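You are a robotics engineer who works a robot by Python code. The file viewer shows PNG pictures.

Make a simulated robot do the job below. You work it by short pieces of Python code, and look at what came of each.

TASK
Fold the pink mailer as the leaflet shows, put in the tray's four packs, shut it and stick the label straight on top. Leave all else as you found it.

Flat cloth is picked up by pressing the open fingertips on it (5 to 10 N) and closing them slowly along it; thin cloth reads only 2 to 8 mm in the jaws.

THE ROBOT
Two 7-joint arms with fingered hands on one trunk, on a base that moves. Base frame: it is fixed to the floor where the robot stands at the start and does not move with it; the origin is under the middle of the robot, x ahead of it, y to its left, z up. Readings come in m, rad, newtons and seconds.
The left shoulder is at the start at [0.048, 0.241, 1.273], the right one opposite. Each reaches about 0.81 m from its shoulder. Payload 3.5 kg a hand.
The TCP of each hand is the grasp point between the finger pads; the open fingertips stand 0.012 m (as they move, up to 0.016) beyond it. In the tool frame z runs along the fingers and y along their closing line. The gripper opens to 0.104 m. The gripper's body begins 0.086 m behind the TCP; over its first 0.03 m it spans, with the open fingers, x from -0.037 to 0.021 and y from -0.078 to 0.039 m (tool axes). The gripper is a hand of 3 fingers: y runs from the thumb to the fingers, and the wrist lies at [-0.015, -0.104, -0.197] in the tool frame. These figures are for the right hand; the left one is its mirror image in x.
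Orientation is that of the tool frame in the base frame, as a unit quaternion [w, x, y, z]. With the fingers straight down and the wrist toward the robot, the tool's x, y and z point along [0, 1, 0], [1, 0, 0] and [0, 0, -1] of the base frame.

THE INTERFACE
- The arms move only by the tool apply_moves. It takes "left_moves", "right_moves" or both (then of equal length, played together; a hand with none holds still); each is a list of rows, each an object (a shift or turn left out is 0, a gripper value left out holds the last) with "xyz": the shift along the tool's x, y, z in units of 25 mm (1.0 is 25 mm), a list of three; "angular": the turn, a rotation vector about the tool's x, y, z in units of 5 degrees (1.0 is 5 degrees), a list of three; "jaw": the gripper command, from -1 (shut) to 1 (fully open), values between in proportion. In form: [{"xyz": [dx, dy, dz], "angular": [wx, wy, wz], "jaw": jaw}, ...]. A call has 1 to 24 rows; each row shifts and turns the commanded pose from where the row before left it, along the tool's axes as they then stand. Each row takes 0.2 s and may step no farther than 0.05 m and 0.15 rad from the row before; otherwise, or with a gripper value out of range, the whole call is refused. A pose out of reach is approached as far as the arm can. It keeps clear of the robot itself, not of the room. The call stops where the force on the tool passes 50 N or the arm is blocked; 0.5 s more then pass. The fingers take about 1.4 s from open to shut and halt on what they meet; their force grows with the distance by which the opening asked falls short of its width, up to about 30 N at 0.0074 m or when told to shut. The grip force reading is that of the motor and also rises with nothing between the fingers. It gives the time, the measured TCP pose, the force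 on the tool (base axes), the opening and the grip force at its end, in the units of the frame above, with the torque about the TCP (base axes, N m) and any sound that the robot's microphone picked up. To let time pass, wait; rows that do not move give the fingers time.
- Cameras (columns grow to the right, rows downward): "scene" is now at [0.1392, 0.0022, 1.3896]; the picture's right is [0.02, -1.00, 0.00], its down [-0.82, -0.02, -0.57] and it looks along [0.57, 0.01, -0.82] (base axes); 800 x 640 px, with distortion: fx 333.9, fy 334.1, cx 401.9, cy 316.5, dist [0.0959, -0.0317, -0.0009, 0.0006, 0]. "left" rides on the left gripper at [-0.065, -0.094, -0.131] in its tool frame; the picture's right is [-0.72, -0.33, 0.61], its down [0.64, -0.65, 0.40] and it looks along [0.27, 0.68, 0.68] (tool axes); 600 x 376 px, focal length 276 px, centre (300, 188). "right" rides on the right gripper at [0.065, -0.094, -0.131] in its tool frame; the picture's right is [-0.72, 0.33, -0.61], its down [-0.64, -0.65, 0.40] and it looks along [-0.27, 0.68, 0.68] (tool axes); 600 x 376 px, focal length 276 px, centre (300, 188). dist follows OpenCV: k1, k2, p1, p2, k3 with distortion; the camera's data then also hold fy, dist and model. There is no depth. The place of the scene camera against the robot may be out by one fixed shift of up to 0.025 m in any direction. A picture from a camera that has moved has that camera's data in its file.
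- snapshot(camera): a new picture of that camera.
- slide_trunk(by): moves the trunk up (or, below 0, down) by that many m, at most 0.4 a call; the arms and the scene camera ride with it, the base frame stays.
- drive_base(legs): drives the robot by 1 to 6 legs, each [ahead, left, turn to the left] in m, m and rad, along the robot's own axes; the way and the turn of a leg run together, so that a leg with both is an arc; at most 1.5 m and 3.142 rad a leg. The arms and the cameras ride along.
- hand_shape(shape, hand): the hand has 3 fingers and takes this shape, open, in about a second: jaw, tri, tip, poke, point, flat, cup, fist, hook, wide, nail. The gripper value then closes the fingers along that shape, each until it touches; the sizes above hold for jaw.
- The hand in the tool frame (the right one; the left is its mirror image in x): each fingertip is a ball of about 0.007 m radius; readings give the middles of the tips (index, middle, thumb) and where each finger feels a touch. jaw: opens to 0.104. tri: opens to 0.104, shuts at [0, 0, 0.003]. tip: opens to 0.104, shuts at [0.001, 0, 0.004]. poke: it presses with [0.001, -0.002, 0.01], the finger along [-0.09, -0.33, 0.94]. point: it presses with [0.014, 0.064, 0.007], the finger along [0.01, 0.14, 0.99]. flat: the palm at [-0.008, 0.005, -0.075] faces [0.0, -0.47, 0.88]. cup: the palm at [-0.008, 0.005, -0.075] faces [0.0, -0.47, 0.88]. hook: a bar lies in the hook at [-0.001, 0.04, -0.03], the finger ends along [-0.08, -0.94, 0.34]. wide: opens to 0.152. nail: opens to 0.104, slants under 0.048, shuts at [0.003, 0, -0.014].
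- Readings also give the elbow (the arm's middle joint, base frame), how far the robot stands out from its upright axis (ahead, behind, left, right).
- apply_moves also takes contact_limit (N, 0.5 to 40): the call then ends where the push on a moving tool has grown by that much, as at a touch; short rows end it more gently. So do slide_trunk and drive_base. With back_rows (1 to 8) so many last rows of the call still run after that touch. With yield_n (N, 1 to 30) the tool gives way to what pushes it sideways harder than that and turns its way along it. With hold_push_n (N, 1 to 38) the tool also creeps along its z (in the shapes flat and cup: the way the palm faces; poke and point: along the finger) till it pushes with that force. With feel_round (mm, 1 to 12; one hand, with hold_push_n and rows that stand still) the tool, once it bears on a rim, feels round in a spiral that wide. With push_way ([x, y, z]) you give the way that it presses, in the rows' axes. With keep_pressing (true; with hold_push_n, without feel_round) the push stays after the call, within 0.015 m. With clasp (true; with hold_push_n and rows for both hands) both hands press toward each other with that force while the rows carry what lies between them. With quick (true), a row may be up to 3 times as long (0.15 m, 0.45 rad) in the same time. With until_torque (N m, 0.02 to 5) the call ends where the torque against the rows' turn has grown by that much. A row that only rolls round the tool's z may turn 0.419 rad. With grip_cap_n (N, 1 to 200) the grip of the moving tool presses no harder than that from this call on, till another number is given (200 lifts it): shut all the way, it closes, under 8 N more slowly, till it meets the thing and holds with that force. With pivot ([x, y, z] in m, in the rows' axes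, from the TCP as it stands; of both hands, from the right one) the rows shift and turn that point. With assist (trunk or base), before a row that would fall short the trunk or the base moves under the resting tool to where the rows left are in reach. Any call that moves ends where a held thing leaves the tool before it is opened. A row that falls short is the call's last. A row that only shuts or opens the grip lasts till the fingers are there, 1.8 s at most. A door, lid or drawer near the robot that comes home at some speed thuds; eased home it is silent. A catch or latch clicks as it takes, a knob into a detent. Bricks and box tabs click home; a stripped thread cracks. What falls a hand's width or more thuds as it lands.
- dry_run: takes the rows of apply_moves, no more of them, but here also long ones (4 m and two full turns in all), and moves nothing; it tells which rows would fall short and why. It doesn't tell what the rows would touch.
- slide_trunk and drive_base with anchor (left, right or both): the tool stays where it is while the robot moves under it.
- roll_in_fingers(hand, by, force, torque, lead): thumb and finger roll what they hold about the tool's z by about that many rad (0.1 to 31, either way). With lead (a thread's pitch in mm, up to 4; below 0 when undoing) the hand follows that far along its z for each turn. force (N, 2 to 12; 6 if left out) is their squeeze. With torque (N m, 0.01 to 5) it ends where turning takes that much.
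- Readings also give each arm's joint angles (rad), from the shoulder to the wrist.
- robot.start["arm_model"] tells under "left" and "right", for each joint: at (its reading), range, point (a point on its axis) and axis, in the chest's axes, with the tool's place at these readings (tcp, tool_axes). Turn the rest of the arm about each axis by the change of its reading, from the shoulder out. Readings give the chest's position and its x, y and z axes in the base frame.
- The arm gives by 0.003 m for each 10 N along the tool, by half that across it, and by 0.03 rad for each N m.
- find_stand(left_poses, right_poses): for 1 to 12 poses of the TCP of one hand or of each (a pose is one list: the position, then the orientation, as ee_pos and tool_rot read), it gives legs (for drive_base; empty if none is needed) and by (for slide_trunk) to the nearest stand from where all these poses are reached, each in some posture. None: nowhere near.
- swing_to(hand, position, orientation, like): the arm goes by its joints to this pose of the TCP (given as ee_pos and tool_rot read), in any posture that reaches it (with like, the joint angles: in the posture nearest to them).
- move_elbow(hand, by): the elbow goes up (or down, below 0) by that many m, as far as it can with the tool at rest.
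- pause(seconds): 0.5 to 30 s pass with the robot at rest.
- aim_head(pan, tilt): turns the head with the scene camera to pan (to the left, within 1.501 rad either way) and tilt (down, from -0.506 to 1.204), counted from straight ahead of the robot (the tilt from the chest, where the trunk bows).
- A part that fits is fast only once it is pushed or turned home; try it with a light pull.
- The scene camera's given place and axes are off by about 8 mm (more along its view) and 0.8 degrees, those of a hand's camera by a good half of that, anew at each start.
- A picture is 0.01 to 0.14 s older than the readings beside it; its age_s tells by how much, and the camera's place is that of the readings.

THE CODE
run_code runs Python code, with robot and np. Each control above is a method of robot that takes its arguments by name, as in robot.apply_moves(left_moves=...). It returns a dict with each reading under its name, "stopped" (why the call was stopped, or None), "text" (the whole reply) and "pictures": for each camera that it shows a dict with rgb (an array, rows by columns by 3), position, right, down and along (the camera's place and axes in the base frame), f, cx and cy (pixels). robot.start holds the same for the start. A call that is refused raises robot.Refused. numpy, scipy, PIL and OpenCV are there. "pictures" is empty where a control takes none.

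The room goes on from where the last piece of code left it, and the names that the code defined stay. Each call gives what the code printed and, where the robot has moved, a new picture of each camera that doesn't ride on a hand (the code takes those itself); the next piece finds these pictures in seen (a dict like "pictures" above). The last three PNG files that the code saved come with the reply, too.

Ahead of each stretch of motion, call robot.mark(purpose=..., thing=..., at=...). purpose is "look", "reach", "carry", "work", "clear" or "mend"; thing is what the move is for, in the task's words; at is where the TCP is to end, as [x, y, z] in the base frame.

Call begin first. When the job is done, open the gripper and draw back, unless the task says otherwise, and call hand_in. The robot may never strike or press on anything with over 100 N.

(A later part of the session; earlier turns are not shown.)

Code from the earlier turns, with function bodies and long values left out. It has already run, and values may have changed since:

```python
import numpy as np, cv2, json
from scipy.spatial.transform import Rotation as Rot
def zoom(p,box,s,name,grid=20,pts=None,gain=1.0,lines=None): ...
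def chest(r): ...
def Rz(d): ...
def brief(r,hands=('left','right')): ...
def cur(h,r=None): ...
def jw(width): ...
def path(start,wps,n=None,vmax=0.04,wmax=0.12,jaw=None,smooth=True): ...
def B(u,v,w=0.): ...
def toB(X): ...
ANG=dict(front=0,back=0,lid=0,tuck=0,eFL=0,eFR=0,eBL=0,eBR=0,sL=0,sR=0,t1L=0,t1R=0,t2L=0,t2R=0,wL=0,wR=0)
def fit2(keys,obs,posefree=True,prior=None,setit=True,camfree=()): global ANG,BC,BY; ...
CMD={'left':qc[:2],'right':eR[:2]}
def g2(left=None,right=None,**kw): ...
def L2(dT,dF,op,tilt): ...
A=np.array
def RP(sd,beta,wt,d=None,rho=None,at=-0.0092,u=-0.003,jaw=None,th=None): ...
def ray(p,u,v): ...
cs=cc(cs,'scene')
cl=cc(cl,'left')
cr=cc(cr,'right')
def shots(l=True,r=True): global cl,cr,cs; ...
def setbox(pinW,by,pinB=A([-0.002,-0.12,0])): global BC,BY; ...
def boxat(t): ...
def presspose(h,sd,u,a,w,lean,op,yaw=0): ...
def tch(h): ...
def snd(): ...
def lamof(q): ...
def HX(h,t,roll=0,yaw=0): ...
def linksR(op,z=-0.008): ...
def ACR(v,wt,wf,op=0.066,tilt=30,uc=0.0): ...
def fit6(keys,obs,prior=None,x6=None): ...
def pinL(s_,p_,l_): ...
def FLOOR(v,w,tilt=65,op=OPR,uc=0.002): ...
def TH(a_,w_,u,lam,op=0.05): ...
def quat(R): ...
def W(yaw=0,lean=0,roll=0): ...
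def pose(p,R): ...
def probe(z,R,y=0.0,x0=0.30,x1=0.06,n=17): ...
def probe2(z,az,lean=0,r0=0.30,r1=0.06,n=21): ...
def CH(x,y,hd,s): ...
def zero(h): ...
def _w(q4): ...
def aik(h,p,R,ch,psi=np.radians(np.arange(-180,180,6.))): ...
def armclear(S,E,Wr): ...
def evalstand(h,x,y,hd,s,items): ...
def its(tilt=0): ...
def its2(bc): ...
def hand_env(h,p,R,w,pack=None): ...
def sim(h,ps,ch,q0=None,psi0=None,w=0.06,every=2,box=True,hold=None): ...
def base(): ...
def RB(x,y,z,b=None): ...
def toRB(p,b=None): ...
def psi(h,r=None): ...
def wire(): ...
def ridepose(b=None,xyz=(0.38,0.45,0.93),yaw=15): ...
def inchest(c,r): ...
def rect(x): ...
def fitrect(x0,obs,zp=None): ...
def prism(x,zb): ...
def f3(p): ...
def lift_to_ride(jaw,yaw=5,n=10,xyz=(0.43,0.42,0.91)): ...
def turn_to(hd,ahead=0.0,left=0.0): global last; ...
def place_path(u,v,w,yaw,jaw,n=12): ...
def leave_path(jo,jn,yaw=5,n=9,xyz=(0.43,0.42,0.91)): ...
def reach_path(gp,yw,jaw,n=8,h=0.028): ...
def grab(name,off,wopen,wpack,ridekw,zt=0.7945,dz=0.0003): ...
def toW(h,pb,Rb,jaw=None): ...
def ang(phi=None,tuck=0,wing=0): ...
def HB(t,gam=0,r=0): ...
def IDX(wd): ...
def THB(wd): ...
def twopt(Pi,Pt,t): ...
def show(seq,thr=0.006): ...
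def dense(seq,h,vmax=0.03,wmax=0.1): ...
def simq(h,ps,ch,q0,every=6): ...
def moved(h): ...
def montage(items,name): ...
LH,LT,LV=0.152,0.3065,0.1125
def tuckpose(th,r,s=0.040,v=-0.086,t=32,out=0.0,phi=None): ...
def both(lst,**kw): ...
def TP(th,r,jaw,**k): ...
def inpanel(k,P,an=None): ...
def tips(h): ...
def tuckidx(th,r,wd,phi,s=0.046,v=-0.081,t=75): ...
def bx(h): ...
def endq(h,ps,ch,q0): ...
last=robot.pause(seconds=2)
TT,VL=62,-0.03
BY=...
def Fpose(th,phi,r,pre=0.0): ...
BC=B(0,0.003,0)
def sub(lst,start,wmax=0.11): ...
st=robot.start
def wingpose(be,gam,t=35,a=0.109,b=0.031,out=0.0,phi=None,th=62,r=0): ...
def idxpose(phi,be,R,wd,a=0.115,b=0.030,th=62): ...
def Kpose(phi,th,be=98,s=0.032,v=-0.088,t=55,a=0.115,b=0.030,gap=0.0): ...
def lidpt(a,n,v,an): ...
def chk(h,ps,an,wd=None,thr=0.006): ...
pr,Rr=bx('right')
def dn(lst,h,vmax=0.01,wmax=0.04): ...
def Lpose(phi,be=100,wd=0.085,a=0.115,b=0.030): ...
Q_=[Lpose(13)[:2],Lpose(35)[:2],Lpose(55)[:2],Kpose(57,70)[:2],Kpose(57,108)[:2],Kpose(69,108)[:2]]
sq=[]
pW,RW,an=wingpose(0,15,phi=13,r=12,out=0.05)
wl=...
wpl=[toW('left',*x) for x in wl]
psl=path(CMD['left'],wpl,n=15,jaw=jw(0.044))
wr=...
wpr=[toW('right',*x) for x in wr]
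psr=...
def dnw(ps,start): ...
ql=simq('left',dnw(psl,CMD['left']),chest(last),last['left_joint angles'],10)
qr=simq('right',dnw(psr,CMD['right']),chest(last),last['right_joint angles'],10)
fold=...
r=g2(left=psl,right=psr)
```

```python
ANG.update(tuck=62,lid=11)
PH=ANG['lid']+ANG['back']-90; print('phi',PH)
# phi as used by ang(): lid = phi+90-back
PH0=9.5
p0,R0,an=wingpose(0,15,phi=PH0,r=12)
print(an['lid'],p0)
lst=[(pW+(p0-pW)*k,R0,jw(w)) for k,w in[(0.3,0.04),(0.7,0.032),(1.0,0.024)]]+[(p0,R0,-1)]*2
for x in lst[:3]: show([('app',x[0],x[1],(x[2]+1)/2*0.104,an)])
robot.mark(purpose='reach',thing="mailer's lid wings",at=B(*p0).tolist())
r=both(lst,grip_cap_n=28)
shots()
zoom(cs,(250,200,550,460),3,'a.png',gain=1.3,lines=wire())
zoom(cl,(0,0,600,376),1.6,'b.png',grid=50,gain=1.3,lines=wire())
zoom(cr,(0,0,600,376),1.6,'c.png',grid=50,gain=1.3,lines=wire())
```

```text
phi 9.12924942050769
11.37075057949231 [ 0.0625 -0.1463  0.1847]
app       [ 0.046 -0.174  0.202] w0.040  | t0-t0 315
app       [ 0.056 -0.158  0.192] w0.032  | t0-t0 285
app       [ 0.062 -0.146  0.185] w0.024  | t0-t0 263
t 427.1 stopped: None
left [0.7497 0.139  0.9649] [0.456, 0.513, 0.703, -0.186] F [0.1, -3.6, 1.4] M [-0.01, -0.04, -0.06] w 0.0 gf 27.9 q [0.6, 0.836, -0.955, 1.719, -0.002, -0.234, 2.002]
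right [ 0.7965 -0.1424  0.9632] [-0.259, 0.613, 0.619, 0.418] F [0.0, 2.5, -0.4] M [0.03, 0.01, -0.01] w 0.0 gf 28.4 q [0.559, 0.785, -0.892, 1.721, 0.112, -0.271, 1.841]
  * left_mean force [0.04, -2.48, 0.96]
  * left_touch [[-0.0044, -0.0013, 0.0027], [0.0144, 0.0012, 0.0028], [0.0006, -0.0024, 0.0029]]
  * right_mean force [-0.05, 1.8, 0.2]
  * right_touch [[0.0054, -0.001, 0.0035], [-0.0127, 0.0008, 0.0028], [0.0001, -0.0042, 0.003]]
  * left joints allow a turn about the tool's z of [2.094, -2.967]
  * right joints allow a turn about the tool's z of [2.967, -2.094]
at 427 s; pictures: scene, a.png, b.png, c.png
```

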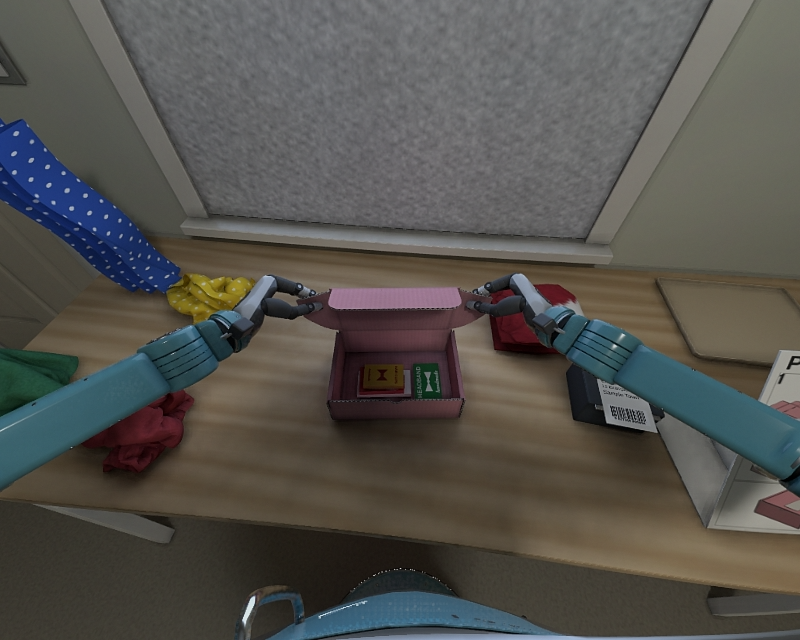

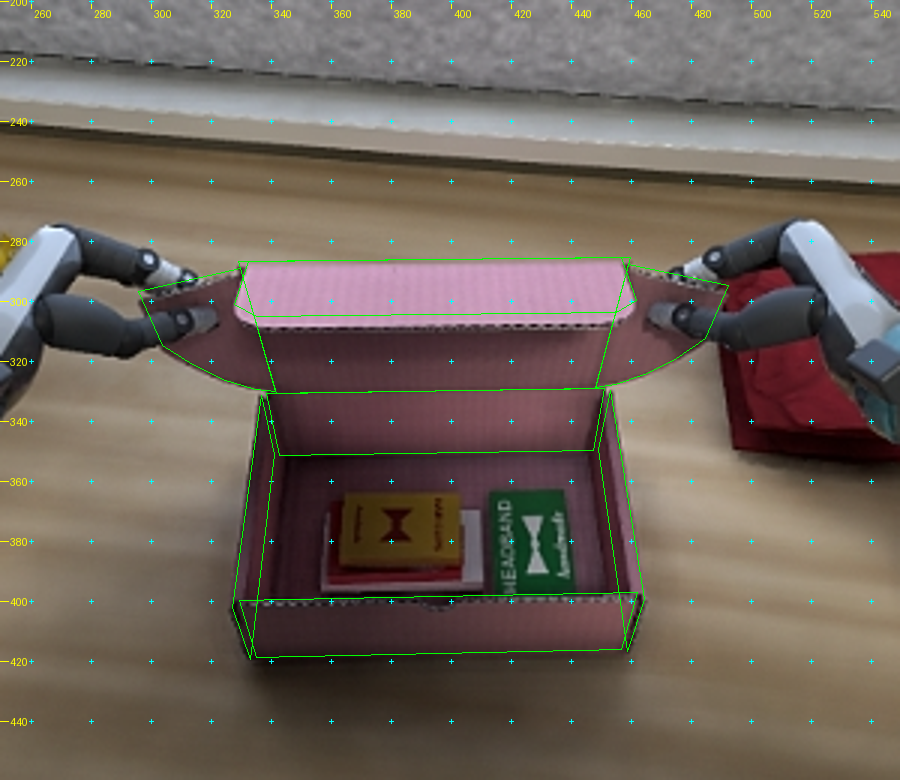

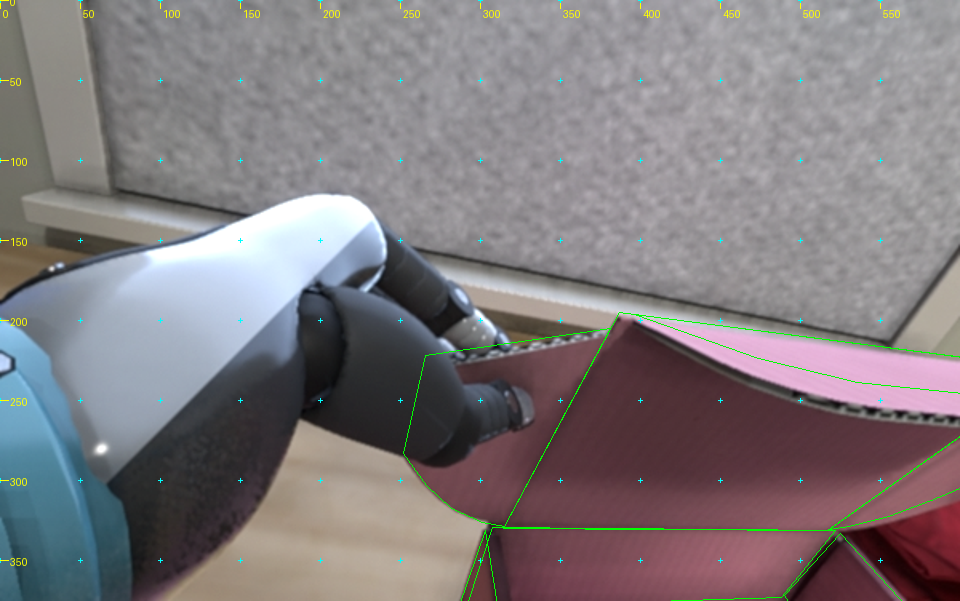

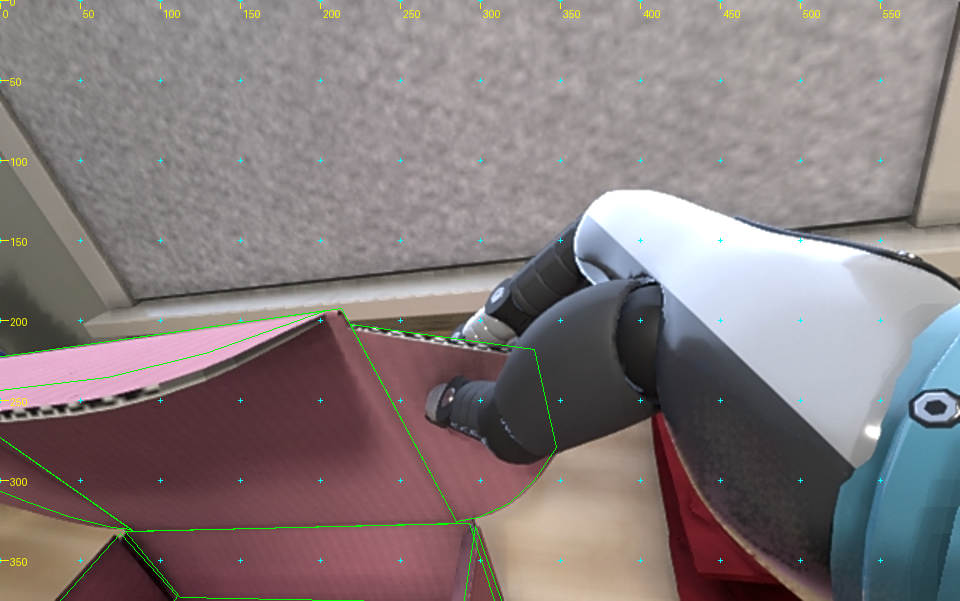

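```python
ANG.update(tuck=65,lid=12)
def WF(be,g,r_,pre,phi=10):
    p,R,an=wingpose(be,g,phi=phi,r=r_); return (p+A([0,pre,0]),R,-1)
fo=[WF(8,22,12,0.0005),WF(16,29,12,0.001),WF(25,36,12,0.002),WF(35,43,11,0.0025),WF(45,49,10,0.003),WF(55,54,9,0.003),WF(63,57,8,0.003)]
lst=sub(fo,(p0,R0,-1),0.13); print(len(lst))
robot.mark(purpose='work',thing="mailer's lid wings",at=B(*lst[-1][0]).tolist())
r=both(lst)
shots()
ANG.update(wL=60,wR=60)
zoom(cs,(250,200,550,460),3,'a.png',gain=1.3,lines=wire())
zoom(cl,(0,0,600,376),1.6,'b.png',grid=50,gain=1.3,lines=wire())
zoom(cr,(0,0,600,376),1.6,'c.png',grid=50,gain=1.3,lines=wire())
```

```text
7
t 429.0 stopped: None
left [0.7223 0.1214 0.96  ] [0.509, 0.188, 0.837, -0.067] F [-1.5, 10.2, 0.2] M [0.0, -0.09, 0.12] w 0.0 gf 28.4 q [0.166, 0.29, -0.627, 1.958, -0.689, -1.059, 2.211]
right [ 0.7656 -0.1351  0.9565] [-0.151, 0.795, 0.323, 0.49] F [1.7, -9.7, 0.3] M [0.03, -0.09, -0.12] w 0.0 gf 27.7 q [0.134, 0.201, -0.572, 1.932, -0.721, -1.011, 2.145]
  * left_touch [[-0.005, 0.0008, 0.0043], [0.008, 0.0013, 0.0036], [-0.0001, -0.0018, 0.002]]
  * right_touch [[0.0063, 0.0014, 0.0042], [-0.012, 0.0012, 0.0032], [-0.0001, -0.0022, 0.0017]]
  * left joints allow a turn about the tool's z of [3.665, -1.047]
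  * right joints allow a turn about the tool's z of [0.698, -3.665]
at 429 s; pictures: scene, a.png, b.png, c.png
```

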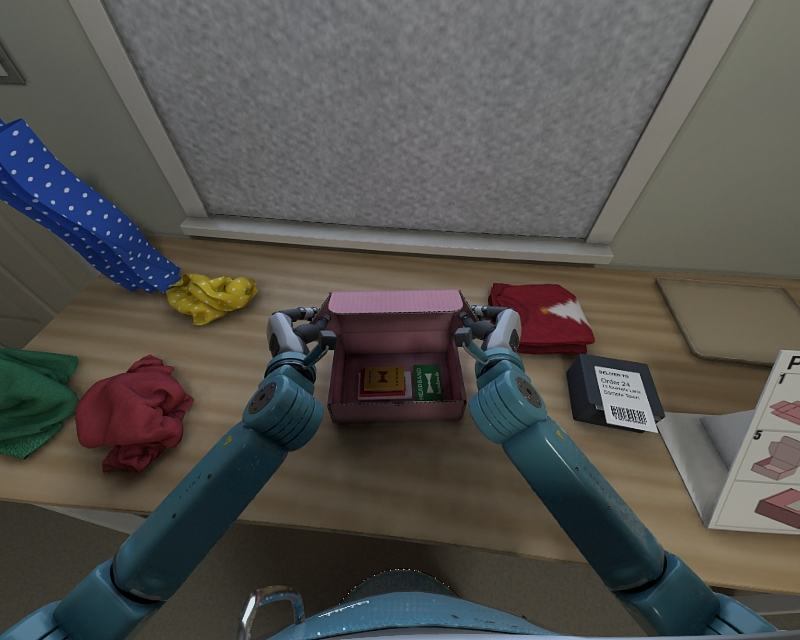

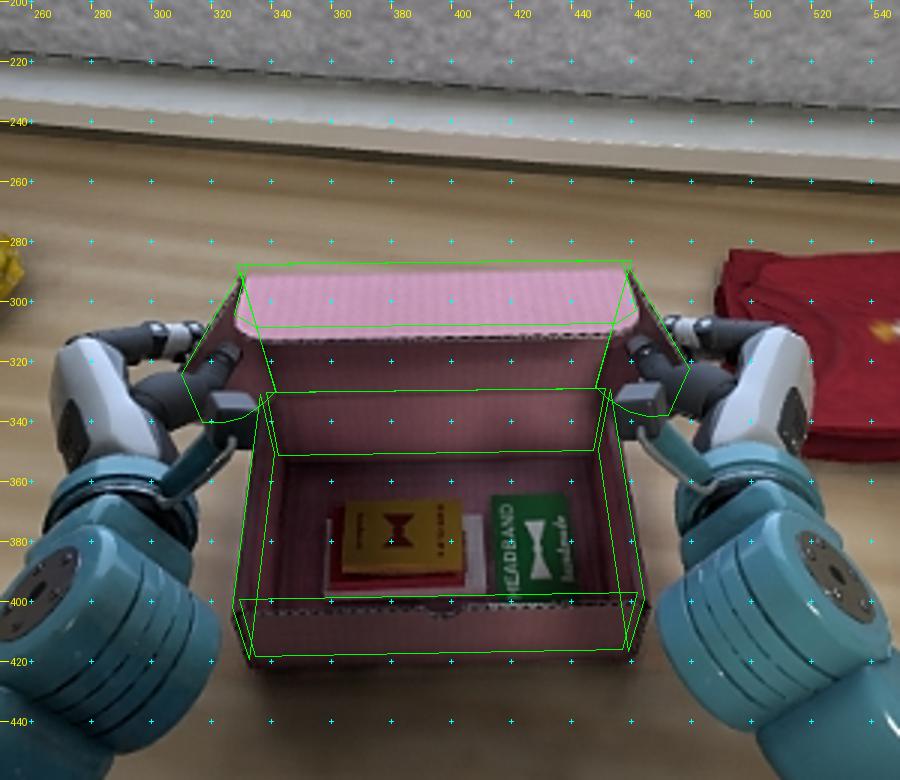

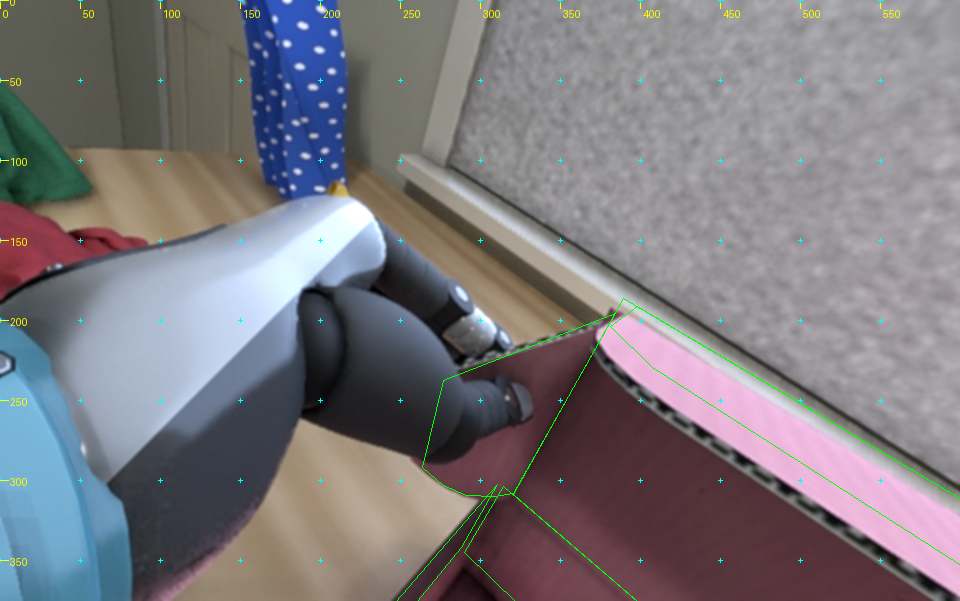

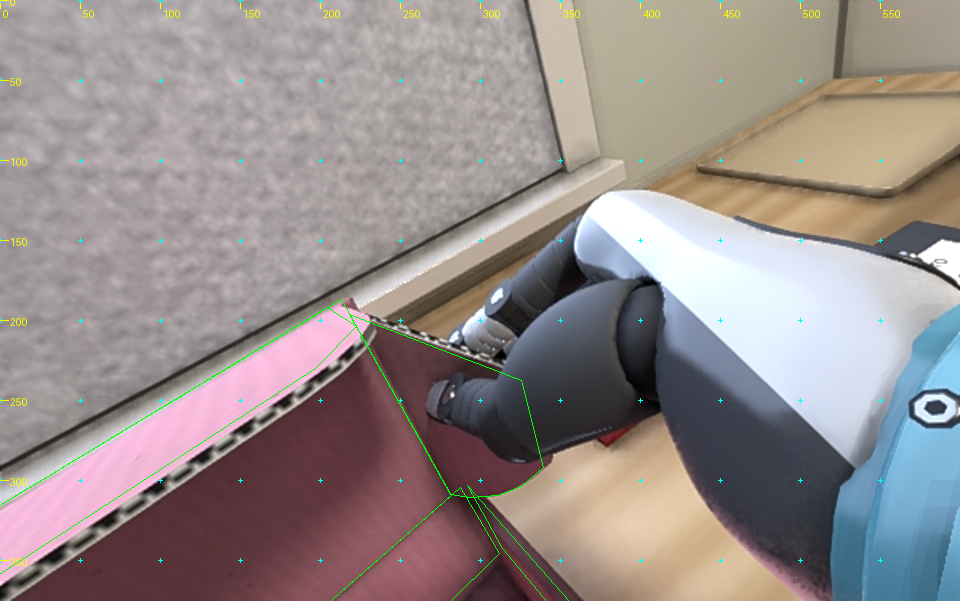

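```python
for h in('left','right'):
    print(h,'cmd',toB(CMD[h][0]).round(4),'act',toB(cur(h)[0]).round(4),'rot err',np.degrees(Rot.from_matrix(cur(h)[1]@CMD[h][1].T).as_rotvec()).round(1))
BCs=BC.copy()
BC=BC+Rz(BY)@A([-0.004,-0.0025,0])
ANG.update(wL=55,wR=55,lid=14)
for h,k in(('left','wL'),('right','wR')):
    for T in tips(h): q=inpanel(k,T); print(h,'a %.4f b %.4f n %.4f'%(q[0]-LH,abs(q[1])-LV,q[2]))
zoom(cs,(290,270,510,440),4.4,'a.png',gain=1.5,lines=wire(),grid=10)
zoom(cl,(200,150,600,376),2.4,'b.png',grid=20,gain=1.5,lines=wire())
zoom(cr,(0,150,400,376),2.4,'c.png',grid=20,gain=1.5,lines=wire())
```

```text
left cmd [0.0325 0.1256 0.1795] act [0.0324 0.1299 0.18  ] rot err [ 0.2 -0.1  0.7]
right cmd [ 0.0325 -0.1256  0.1795] act [ 0.0333 -0.1302  0.1765] rot err [-0.1  0.  -0.5]
left a 0.1134 b 0.0236 n -0.0073
left a 0.1021 b 0.0305 n -0.0080
left a 0.1100 b 0.0281 n 0.0039
right a 0.1091 b 0.0188 n -0.0026
right a 0.0957 b 0.0305 n -0.0029
right a 0.1071 b 0.0243 n 0.0084
at 429 s; pictures: a.png, b.png, c.png
```

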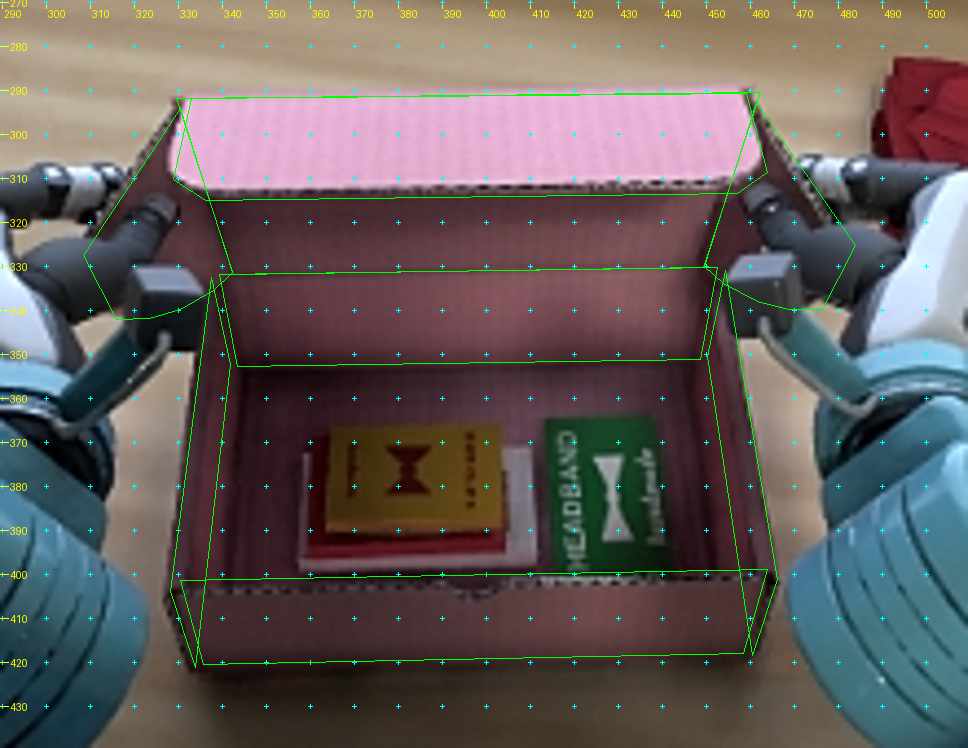

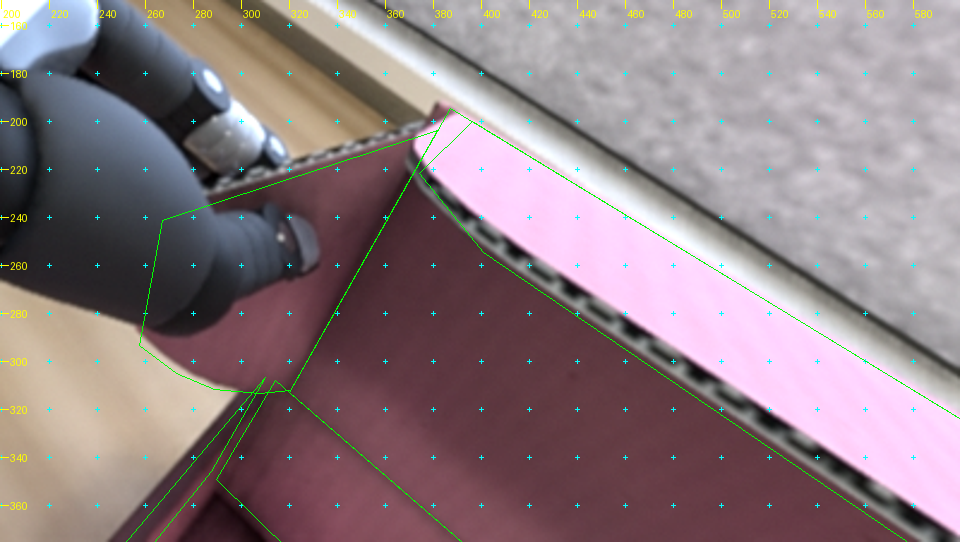

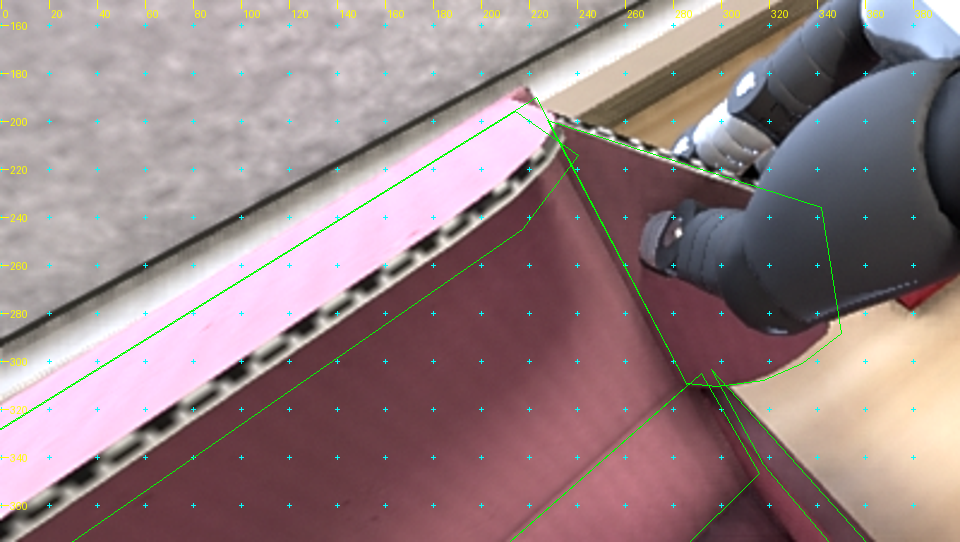

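```python
BC=BCs+Rz(BY)@A([-0.005,-0.0007,0]); BY=9.6
ANG.update(wL=56,wR=56,lid=13,tuck=64)
for h,k in(('left','wL'),('right','wR')):
    for T in tips(h): q=inpanel(k,T); print(h,'a %.4f b %.4f n %.4f'%(q[0]-LH,abs(q[1])-LV,q[2]))
print(bx('left')[0],bx('right')[0])
TH0=64
def IP(phi,be,R,wd,a=0.113,b=0.026): return idxpose(phi,be,R,wd,a,b,th=TH0)
sw=[('p72',11,72,HB(35,58,7),0.003),('p80',11,80,HB(35,58,6),0.003),('o1',11,86,HB(35,58,5),0.012),('o2',11,91,HB(35,56,4),0.025),('o3',11,95,HB(35,52,3),0.038),('o4',11,97,HB(35,46,2),0.051),('o5',11,98,HB(35,39,1),0.064),('o6',11,98,HB(35,32,0),0.075),('o7',12,98,HB(36,25,-2),0.085),('o8',13,98,HB(37,19,-4),0.085),('o9',14,98,HB(38,15,-7),0.085)]
sq=[]
for nm,f,be,R,wd in sw:
    p,R,an=IP(f,be,R,wd); sq.append((nm,p,R,wd,an))
show(sq,thr=0.008)
print(WF(63,57,8,0.003)[0], IP(11,63,HB(35,57,8),0.003)[0])
def Lpose(phi,be=98,wd=0.085,a=0.113,b=0.026):
    k=np.clip(phi/55,0,1); return IP(phi,be,HB(35+15*k,15,-30*k),wd,a,b)
show([('L%d'%f,)+Lpose(f)[:2]+(0.085,Lpose(f)[2]) for f in(14,20,28,36,44,50,55,58)],thr=0.012)
```

```text
left a 0.1129 b 0.0228 n -0.0058
left a 0.1014 b 0.0295 n -0.0067
left a 0.1093 b 0.0275 n 0.0053
right a 0.1088 b 0.0210 n -0.0038
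right a 0.0952 b 0.0324 n -0.0044
right a 0.1065 b 0.0265 n 0.0072
[ 0.038  -0.1261  0.1795] [ 0.0371 -0.125   0.1795]
p72       [ 0.028 -0.125  0.178] w0.003 wR:i0_[0] | cam-cam 116
p80       [ 0.026 -0.121  0.178] w0.003 wR:t0+[-0] | cam-cam 109
o1        [ 0.022 -0.115  0.178] w0.012 wR:i0_[0] | cam-cam 96
o2        [ 0.018 -0.108  0.177] w0.025 wR:i0_[0] | cam-cam 90
o3        [ 0.012 -0.102  0.177] w0.038 wR:i0_[0] | cam-cam 96
o4        [ 0.006 -0.099  0.177] w0.051 wR:i0_[0] | cam-cam 115
o5        [-0.001 -0.098  0.178] w0.064 wR:i0_[0] | t0-t0 127
o6        [-0.008 -0.099  0.178] w0.075 wR:i0_[0] | t0-t0 132
o7        [-0.016 -0.102  0.179] w0.085 wR:i0_[0] | t0-t0 143
o8        [-0.02  -0.107  0.18 ] w0.085 wR:i0_[0] | t0-t0 163
o9        [-0.022 -0.111  0.182] w0.085 wR:i0_[0] | t0-t0 177
[ 0.0325 -0.1256  0.1795] [ 0.0306 -0.1281  0.1785]
L14       [-0.022 -0.111  0.183] w0.085 wR:i0_[0] | t0-t0 177
L20       [-0.032 -0.111  0.18 ] w0.085 wR:i0_[0] | t0-t0 177
L28       [-0.044 -0.111  0.174] w0.085 wR:i0_[0] | t0-t0 178
L36       [-0.054 -0.111  0.166] w0.085 wR:i0_[0] | t0-t0 178
L44       [-0.063 -0.111  0.157] w0.085 wR:i0_[0] | t0-t0 178
L50       [-0.067 -0.111  0.149] w0.085 wR:i0_[0] | t0-t0 178
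L55       [-0.07  -0.111  0.142] w0.085 wR:i0_[0] | t0-t0 178
L58       [-0.072 -0.111  0.136] w0.085 wR:i0_[0] | t0-t0 178
at 429 s; pictures: none, as the robot has not moved
```

```python
AW,BW=0.112,0.024
def IP(phi,be,R,wd,a=None,b=None): return idxpose(phi,be,R,wd,a or AW,b or BW,th=TH0)
sw=[(11,66,HB(35,58,7.5),0.003,-1),(11,75,HB(35,58,7),0.003,-1),(11,82,HB(35,58,6),0.003,jw(0.010)),(11,87,HB(35,58,5),0.010,jw(0.018)),(11,91,HB(35,56,4),0.020,jw(0.029)),(11,95,HB(35,52,3),0.033,jw(0.041)),(11,97,HB(35,47,2),0.046,jw(0.053)),(11,98,HB(35,41,1),0.058,jw(0.065)),(11,98,HB(35,35,0),0.070,jw(0.076)),(12,98,HB(35.5,29,-1),0.080,jw(0.085)),(12.5,98,HB(36,23,-3),0.085,jw(0.085)),(13,98,HB(37,18,-5),0.085,jw(0.085)),(14,98,HB(38,15,-7),0.085,jw(0.085))]
lst=[]
for f,be,R,wd,j in sw:
    p,R,an=IP(f,be,R,wd); lst.append((p+A([0,0.0045,0]),R,j))
print([x[0].round(4).tolist() for x in lst[:4]])
robot.mark(purpose='work',thing="mailer's lid wings",at=B(*lst[-1][0]).tolist())
r=both(lst)
shots()
ANG.update(wL=98,wR=98,lid=15.5)
for h,k in(('left','wL'),('right','wR')):
    for T in tips(h): q=inpanel(k,T); print(h,'a %.4f b %.4f n %.4f'%(q[0]-LH,abs(q[1])-LV,q[2]))
zoom(cs,(270,250,530,440),3.8,'a.png',gain=1.5,lines=wire(),grid=10)
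zoom(cl,(0,0,600,376),1.6,'b.png',grid=50,gain=1.3,lines=wire())
zoom(cr,(0,0,600,376),1.6,'c.png',grid=50,gain=1.3,lines=wire())
```

```text
[[0.0317, -0.1216, 0.1777], [0.0292, -0.1185, 0.1773], [0.0276, -0.1158, 0.1772], [0.0248, -0.1108, 0.1771]]
t 432.1 stopped: None
left [0.6701 0.0862 0.9612] [0.33, 0.467, 0.775, -0.27] F [0.0, 2.0, 0.3] M [0.01, 0.02, 0.12] w 0.0866 gf 0.1 q [0.45, 0.819, -0.791, 2.086, 0.452, -0.792, 1.676]
right [ 0.7066 -0.1205  0.9604] [-0.324, 0.687, 0.589, 0.276] F [0.2, -1.4, -0.5] M [-0.02, 0.0, -0.12] w 0.0882 gf 0.1 q [0.478, 0.801, -0.815, 2.066, 0.466, -0.796, 1.669]
  * left_touch [[-0.0088, 0.0541, 0.0071], None, None]
  * right_touch [[0.0104, 0.06, 0.0075], None, None]
  * left joints allow a turn about the tool's z of [6.109, -2.094]
  * right joints allow a turn about the tool's z of [2.094, -6.109]
left a 0.1096 b 0.0190 n -0.0007
left a 0.0998 b 0.0322 n -0.0104
left a 0.1420 b 0.1213 n 0.0089
right a 0.1080 b 0.0171 n -0.0014
right a 0.0987 b 0.0311 n -0.0115
right a 0.1406 b 0.1197 n 0.0083
at 433 s; pictures: scene, a.png, b.png, c.png
```

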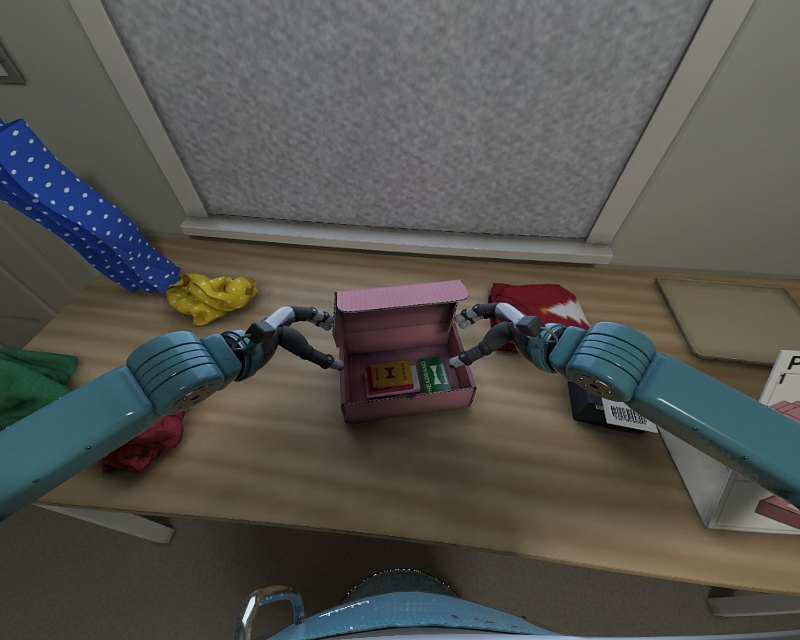

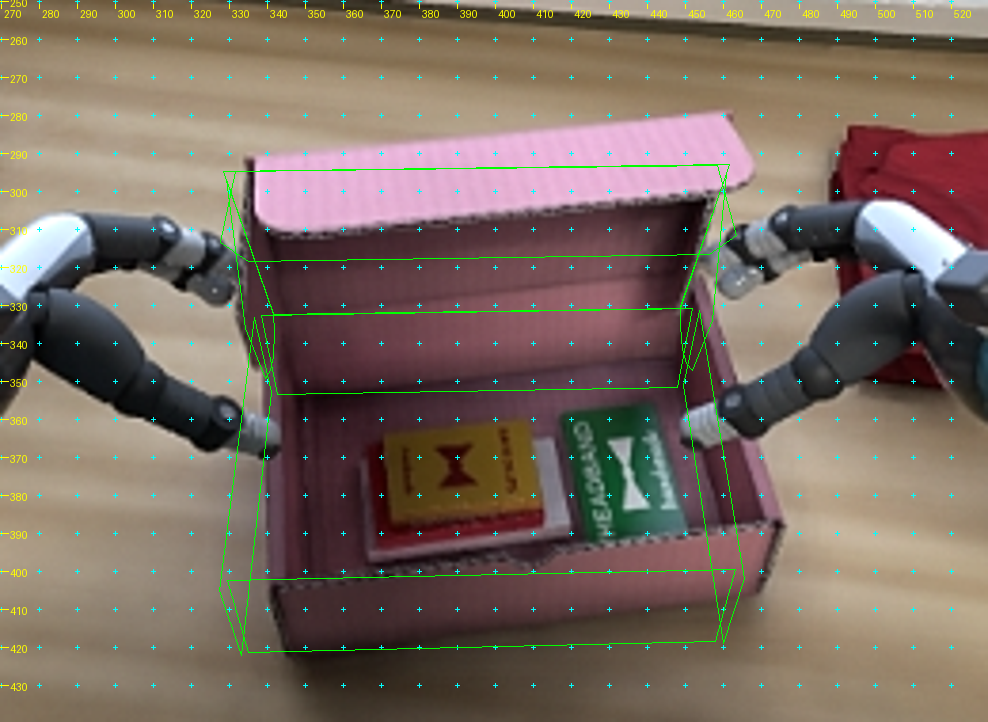

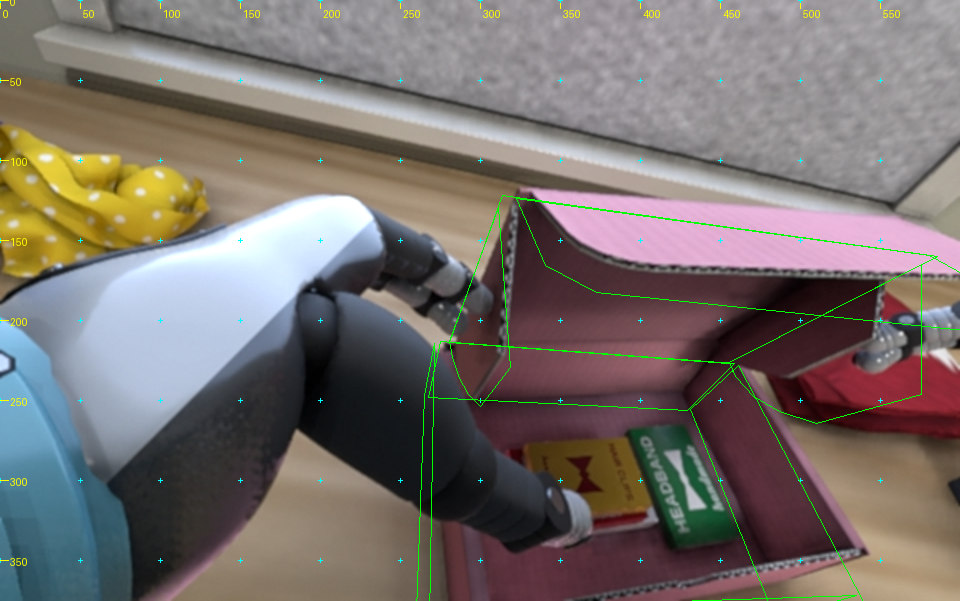

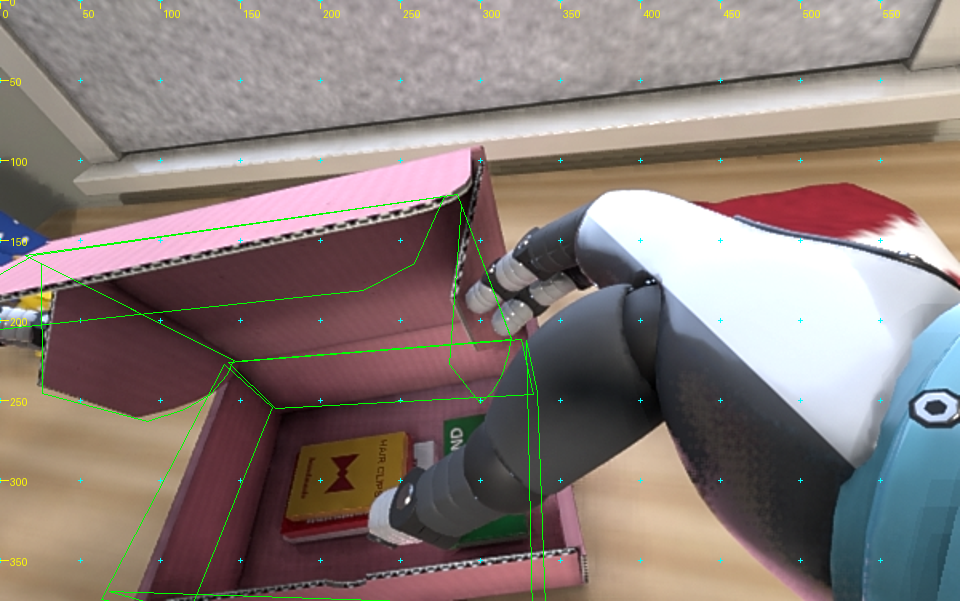

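```python
zoom(cs,(320,270,490,435),6,'a.png',gain=1.6,grid=10)
zoom(cl,(250,100,600,376),2.8,'b.png',grid=20,gain=1.5)
zoom(cr,(0,80,380,376),2.6,'c.png',grid=20,gain=1.5)
```

```text
at 433 s; pictures: a.png, b.png, c.png
```

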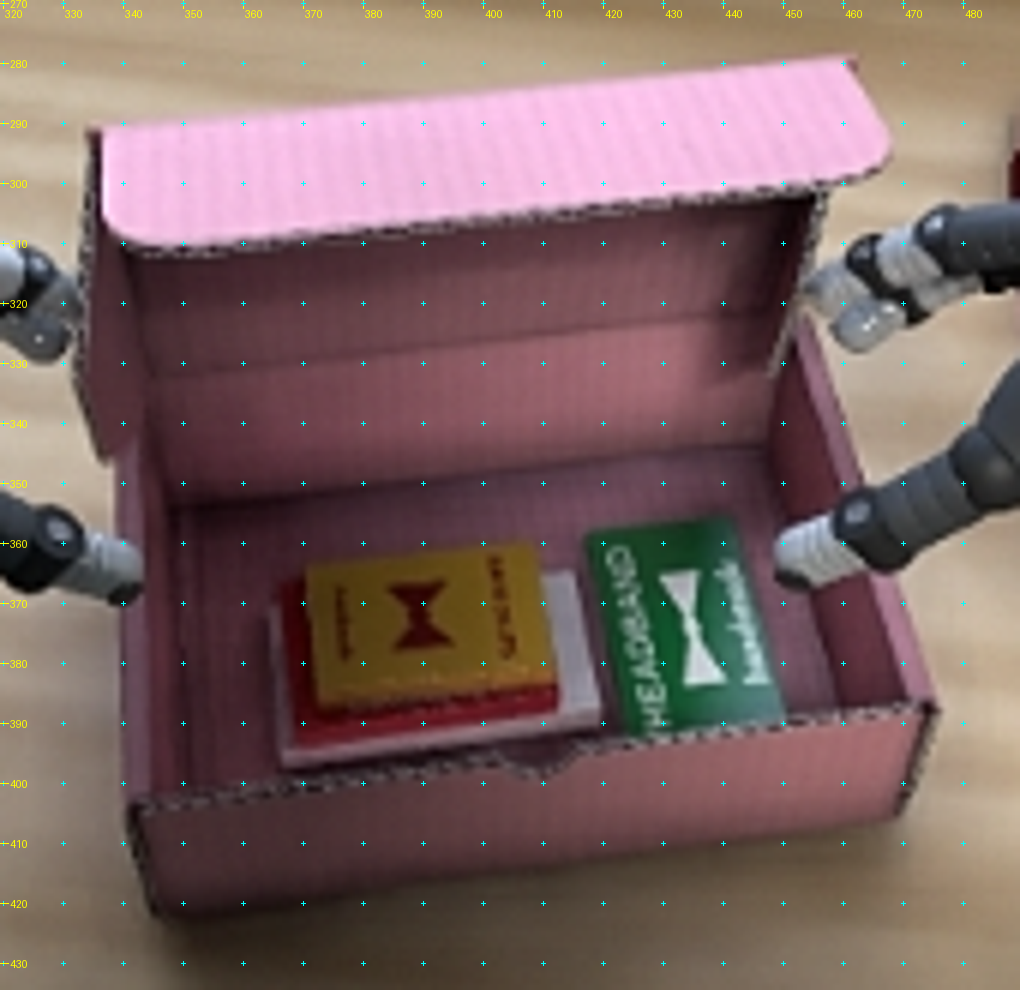

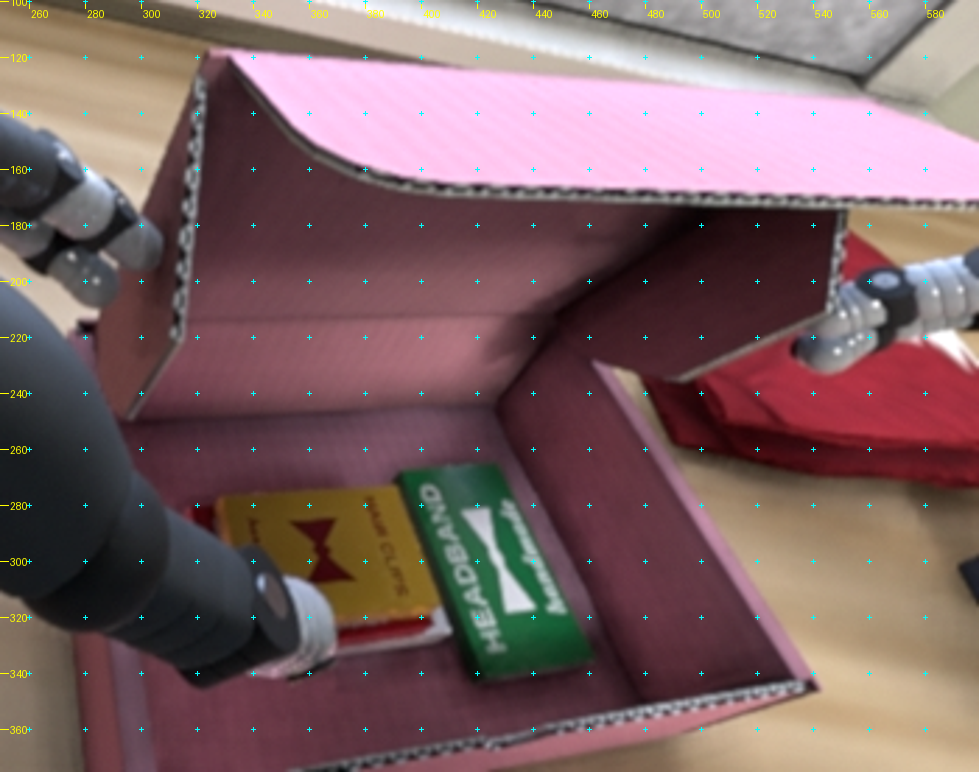

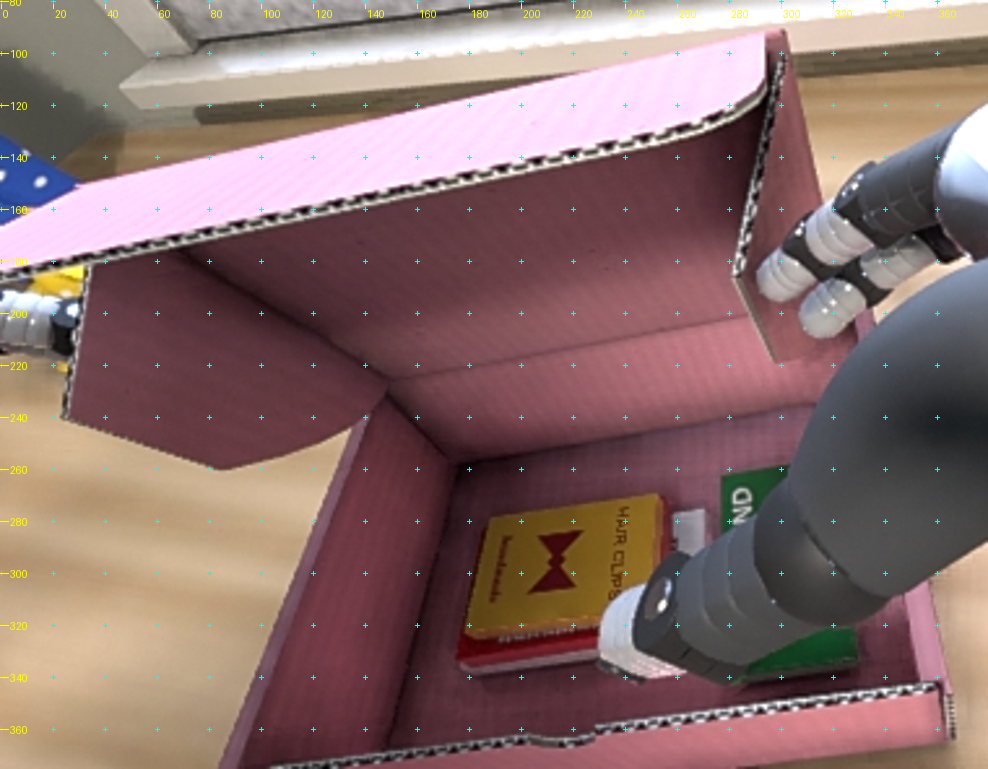

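```python
obs=[(cs,'front',-0.1525,0.1193,342.5,403.7),(cs,'front',-0.1525,-0.1193,473,386.8),(cs,'front',-0.0787,0.1193,346.5,422,0.0),(cs,'front',-0.0787,-0.1193,468,405.3,0.0),
(cs,'lid',0.3065,0.1125,334.5,291.5),(cs,'lid',0.3065,-0.1125,461.5,279.5),
(cl,'lid',0.3065,0.1125,324,118),(cr,'lid',0.3065,-0.1125,300,93),
(cl,'front',-0.1525,-0.1193,538,344),(cr,'front',-0.1525,-0.1193,361,343.5),
(cl,'wL',0.277,0.176,313,220),(cl,'wL',0.217,0.176,296,249),(cl,'wR',0.277,-0.176,546,210),(cl,'wR',0.217,-0.176,492,235),
(cr,'wR',0.277,-0.176,283,185),(cr,'wR',0.217,-0.176,298,218),(cr,'wL',0.277,0.176,24,240),(cr,'wL',0.217,0.176,85,260),
(cs,'wL',0.277,0.176,332,331),(cs,'wL',0.217,0.176,337,346),(cs,'tuck',0.373,0.093,345,311),(cs,'tuck',0.373,-0.093,459,300.5),
(cl,'lid',0.152,-0.1125,448,212,0.003),(cr,'lid',0.152,0.1125,148,225.5,0.003)]
fit2(['lid','wL','wR','tuck'],obs)
for h,k in(('left','wL'),('right','wR')):
    for T in tips(h): q=inpanel(k,T); print(h,'a %.4f b %.4f n %.4f'%(q[0]-LH,abs(q[1])-LV,q[2]),toB(T).round(4))
zoom(cs,(290,260,510,435),4.4,'a.png',gain=1.5,lines=wire(),grid=10)
zoom(cl,(250,100,600,376),2.8,'b.png',grid=20,gain=1.5,lines=wire())
zoom(cr,(0,80,380,376),2.6,'c.png',grid=20,gain=1.5,lines=wire())
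```

```text
{'lid': np.float64(12.8), 'wL': np.float64(81.1), 'wR': np.float64(114.5), 'tuck': np.float64(64.9)} [ 0.7213 -0.0259  0.78  ] 16.09 res [ 0.6 -1.2  0.1 -0.6  1.1  0.1 -0.5  1.  -0.3 -0.7  2.  -0.6  3.  -2.1 -0.9 -1.6 -0.7 -4.  -6.7 -3.4  1.9  0.1 -0.7  1.2  4.8 -0.5  1.4  0.5 -3.9
  1.1 -2.2  2.4 -2.5 -1.4  0.5  0.4 -0.1  1.5 -0.4  1.5  1.1  0.7  4.7 -0.4  1.8  0.3  2.3  1. ]
left a 0.1082 b 0.0239 n -0.0055 [0.0385 0.1236 0.1772]
left a 0.0976 b 0.0382 n -0.0123 [0.0277 0.1326 0.1643]
left a 0.1363 b 0.1243 n 0.0221 [-0.0683  0.1118  0.1852]
right a 0.1116 b 0.0462 n -0.0067 [ 0.0151 -0.1013  0.1762]
right a 0.1017 b 0.0577 n -0.0192 [ 0.0016 -0.1079  0.1635]
right a 0.1388 b 0.1505 n -0.0151 [-0.0867 -0.0656  0.1842]
at 433 s; pictures: a.png, b.png, c.png
```

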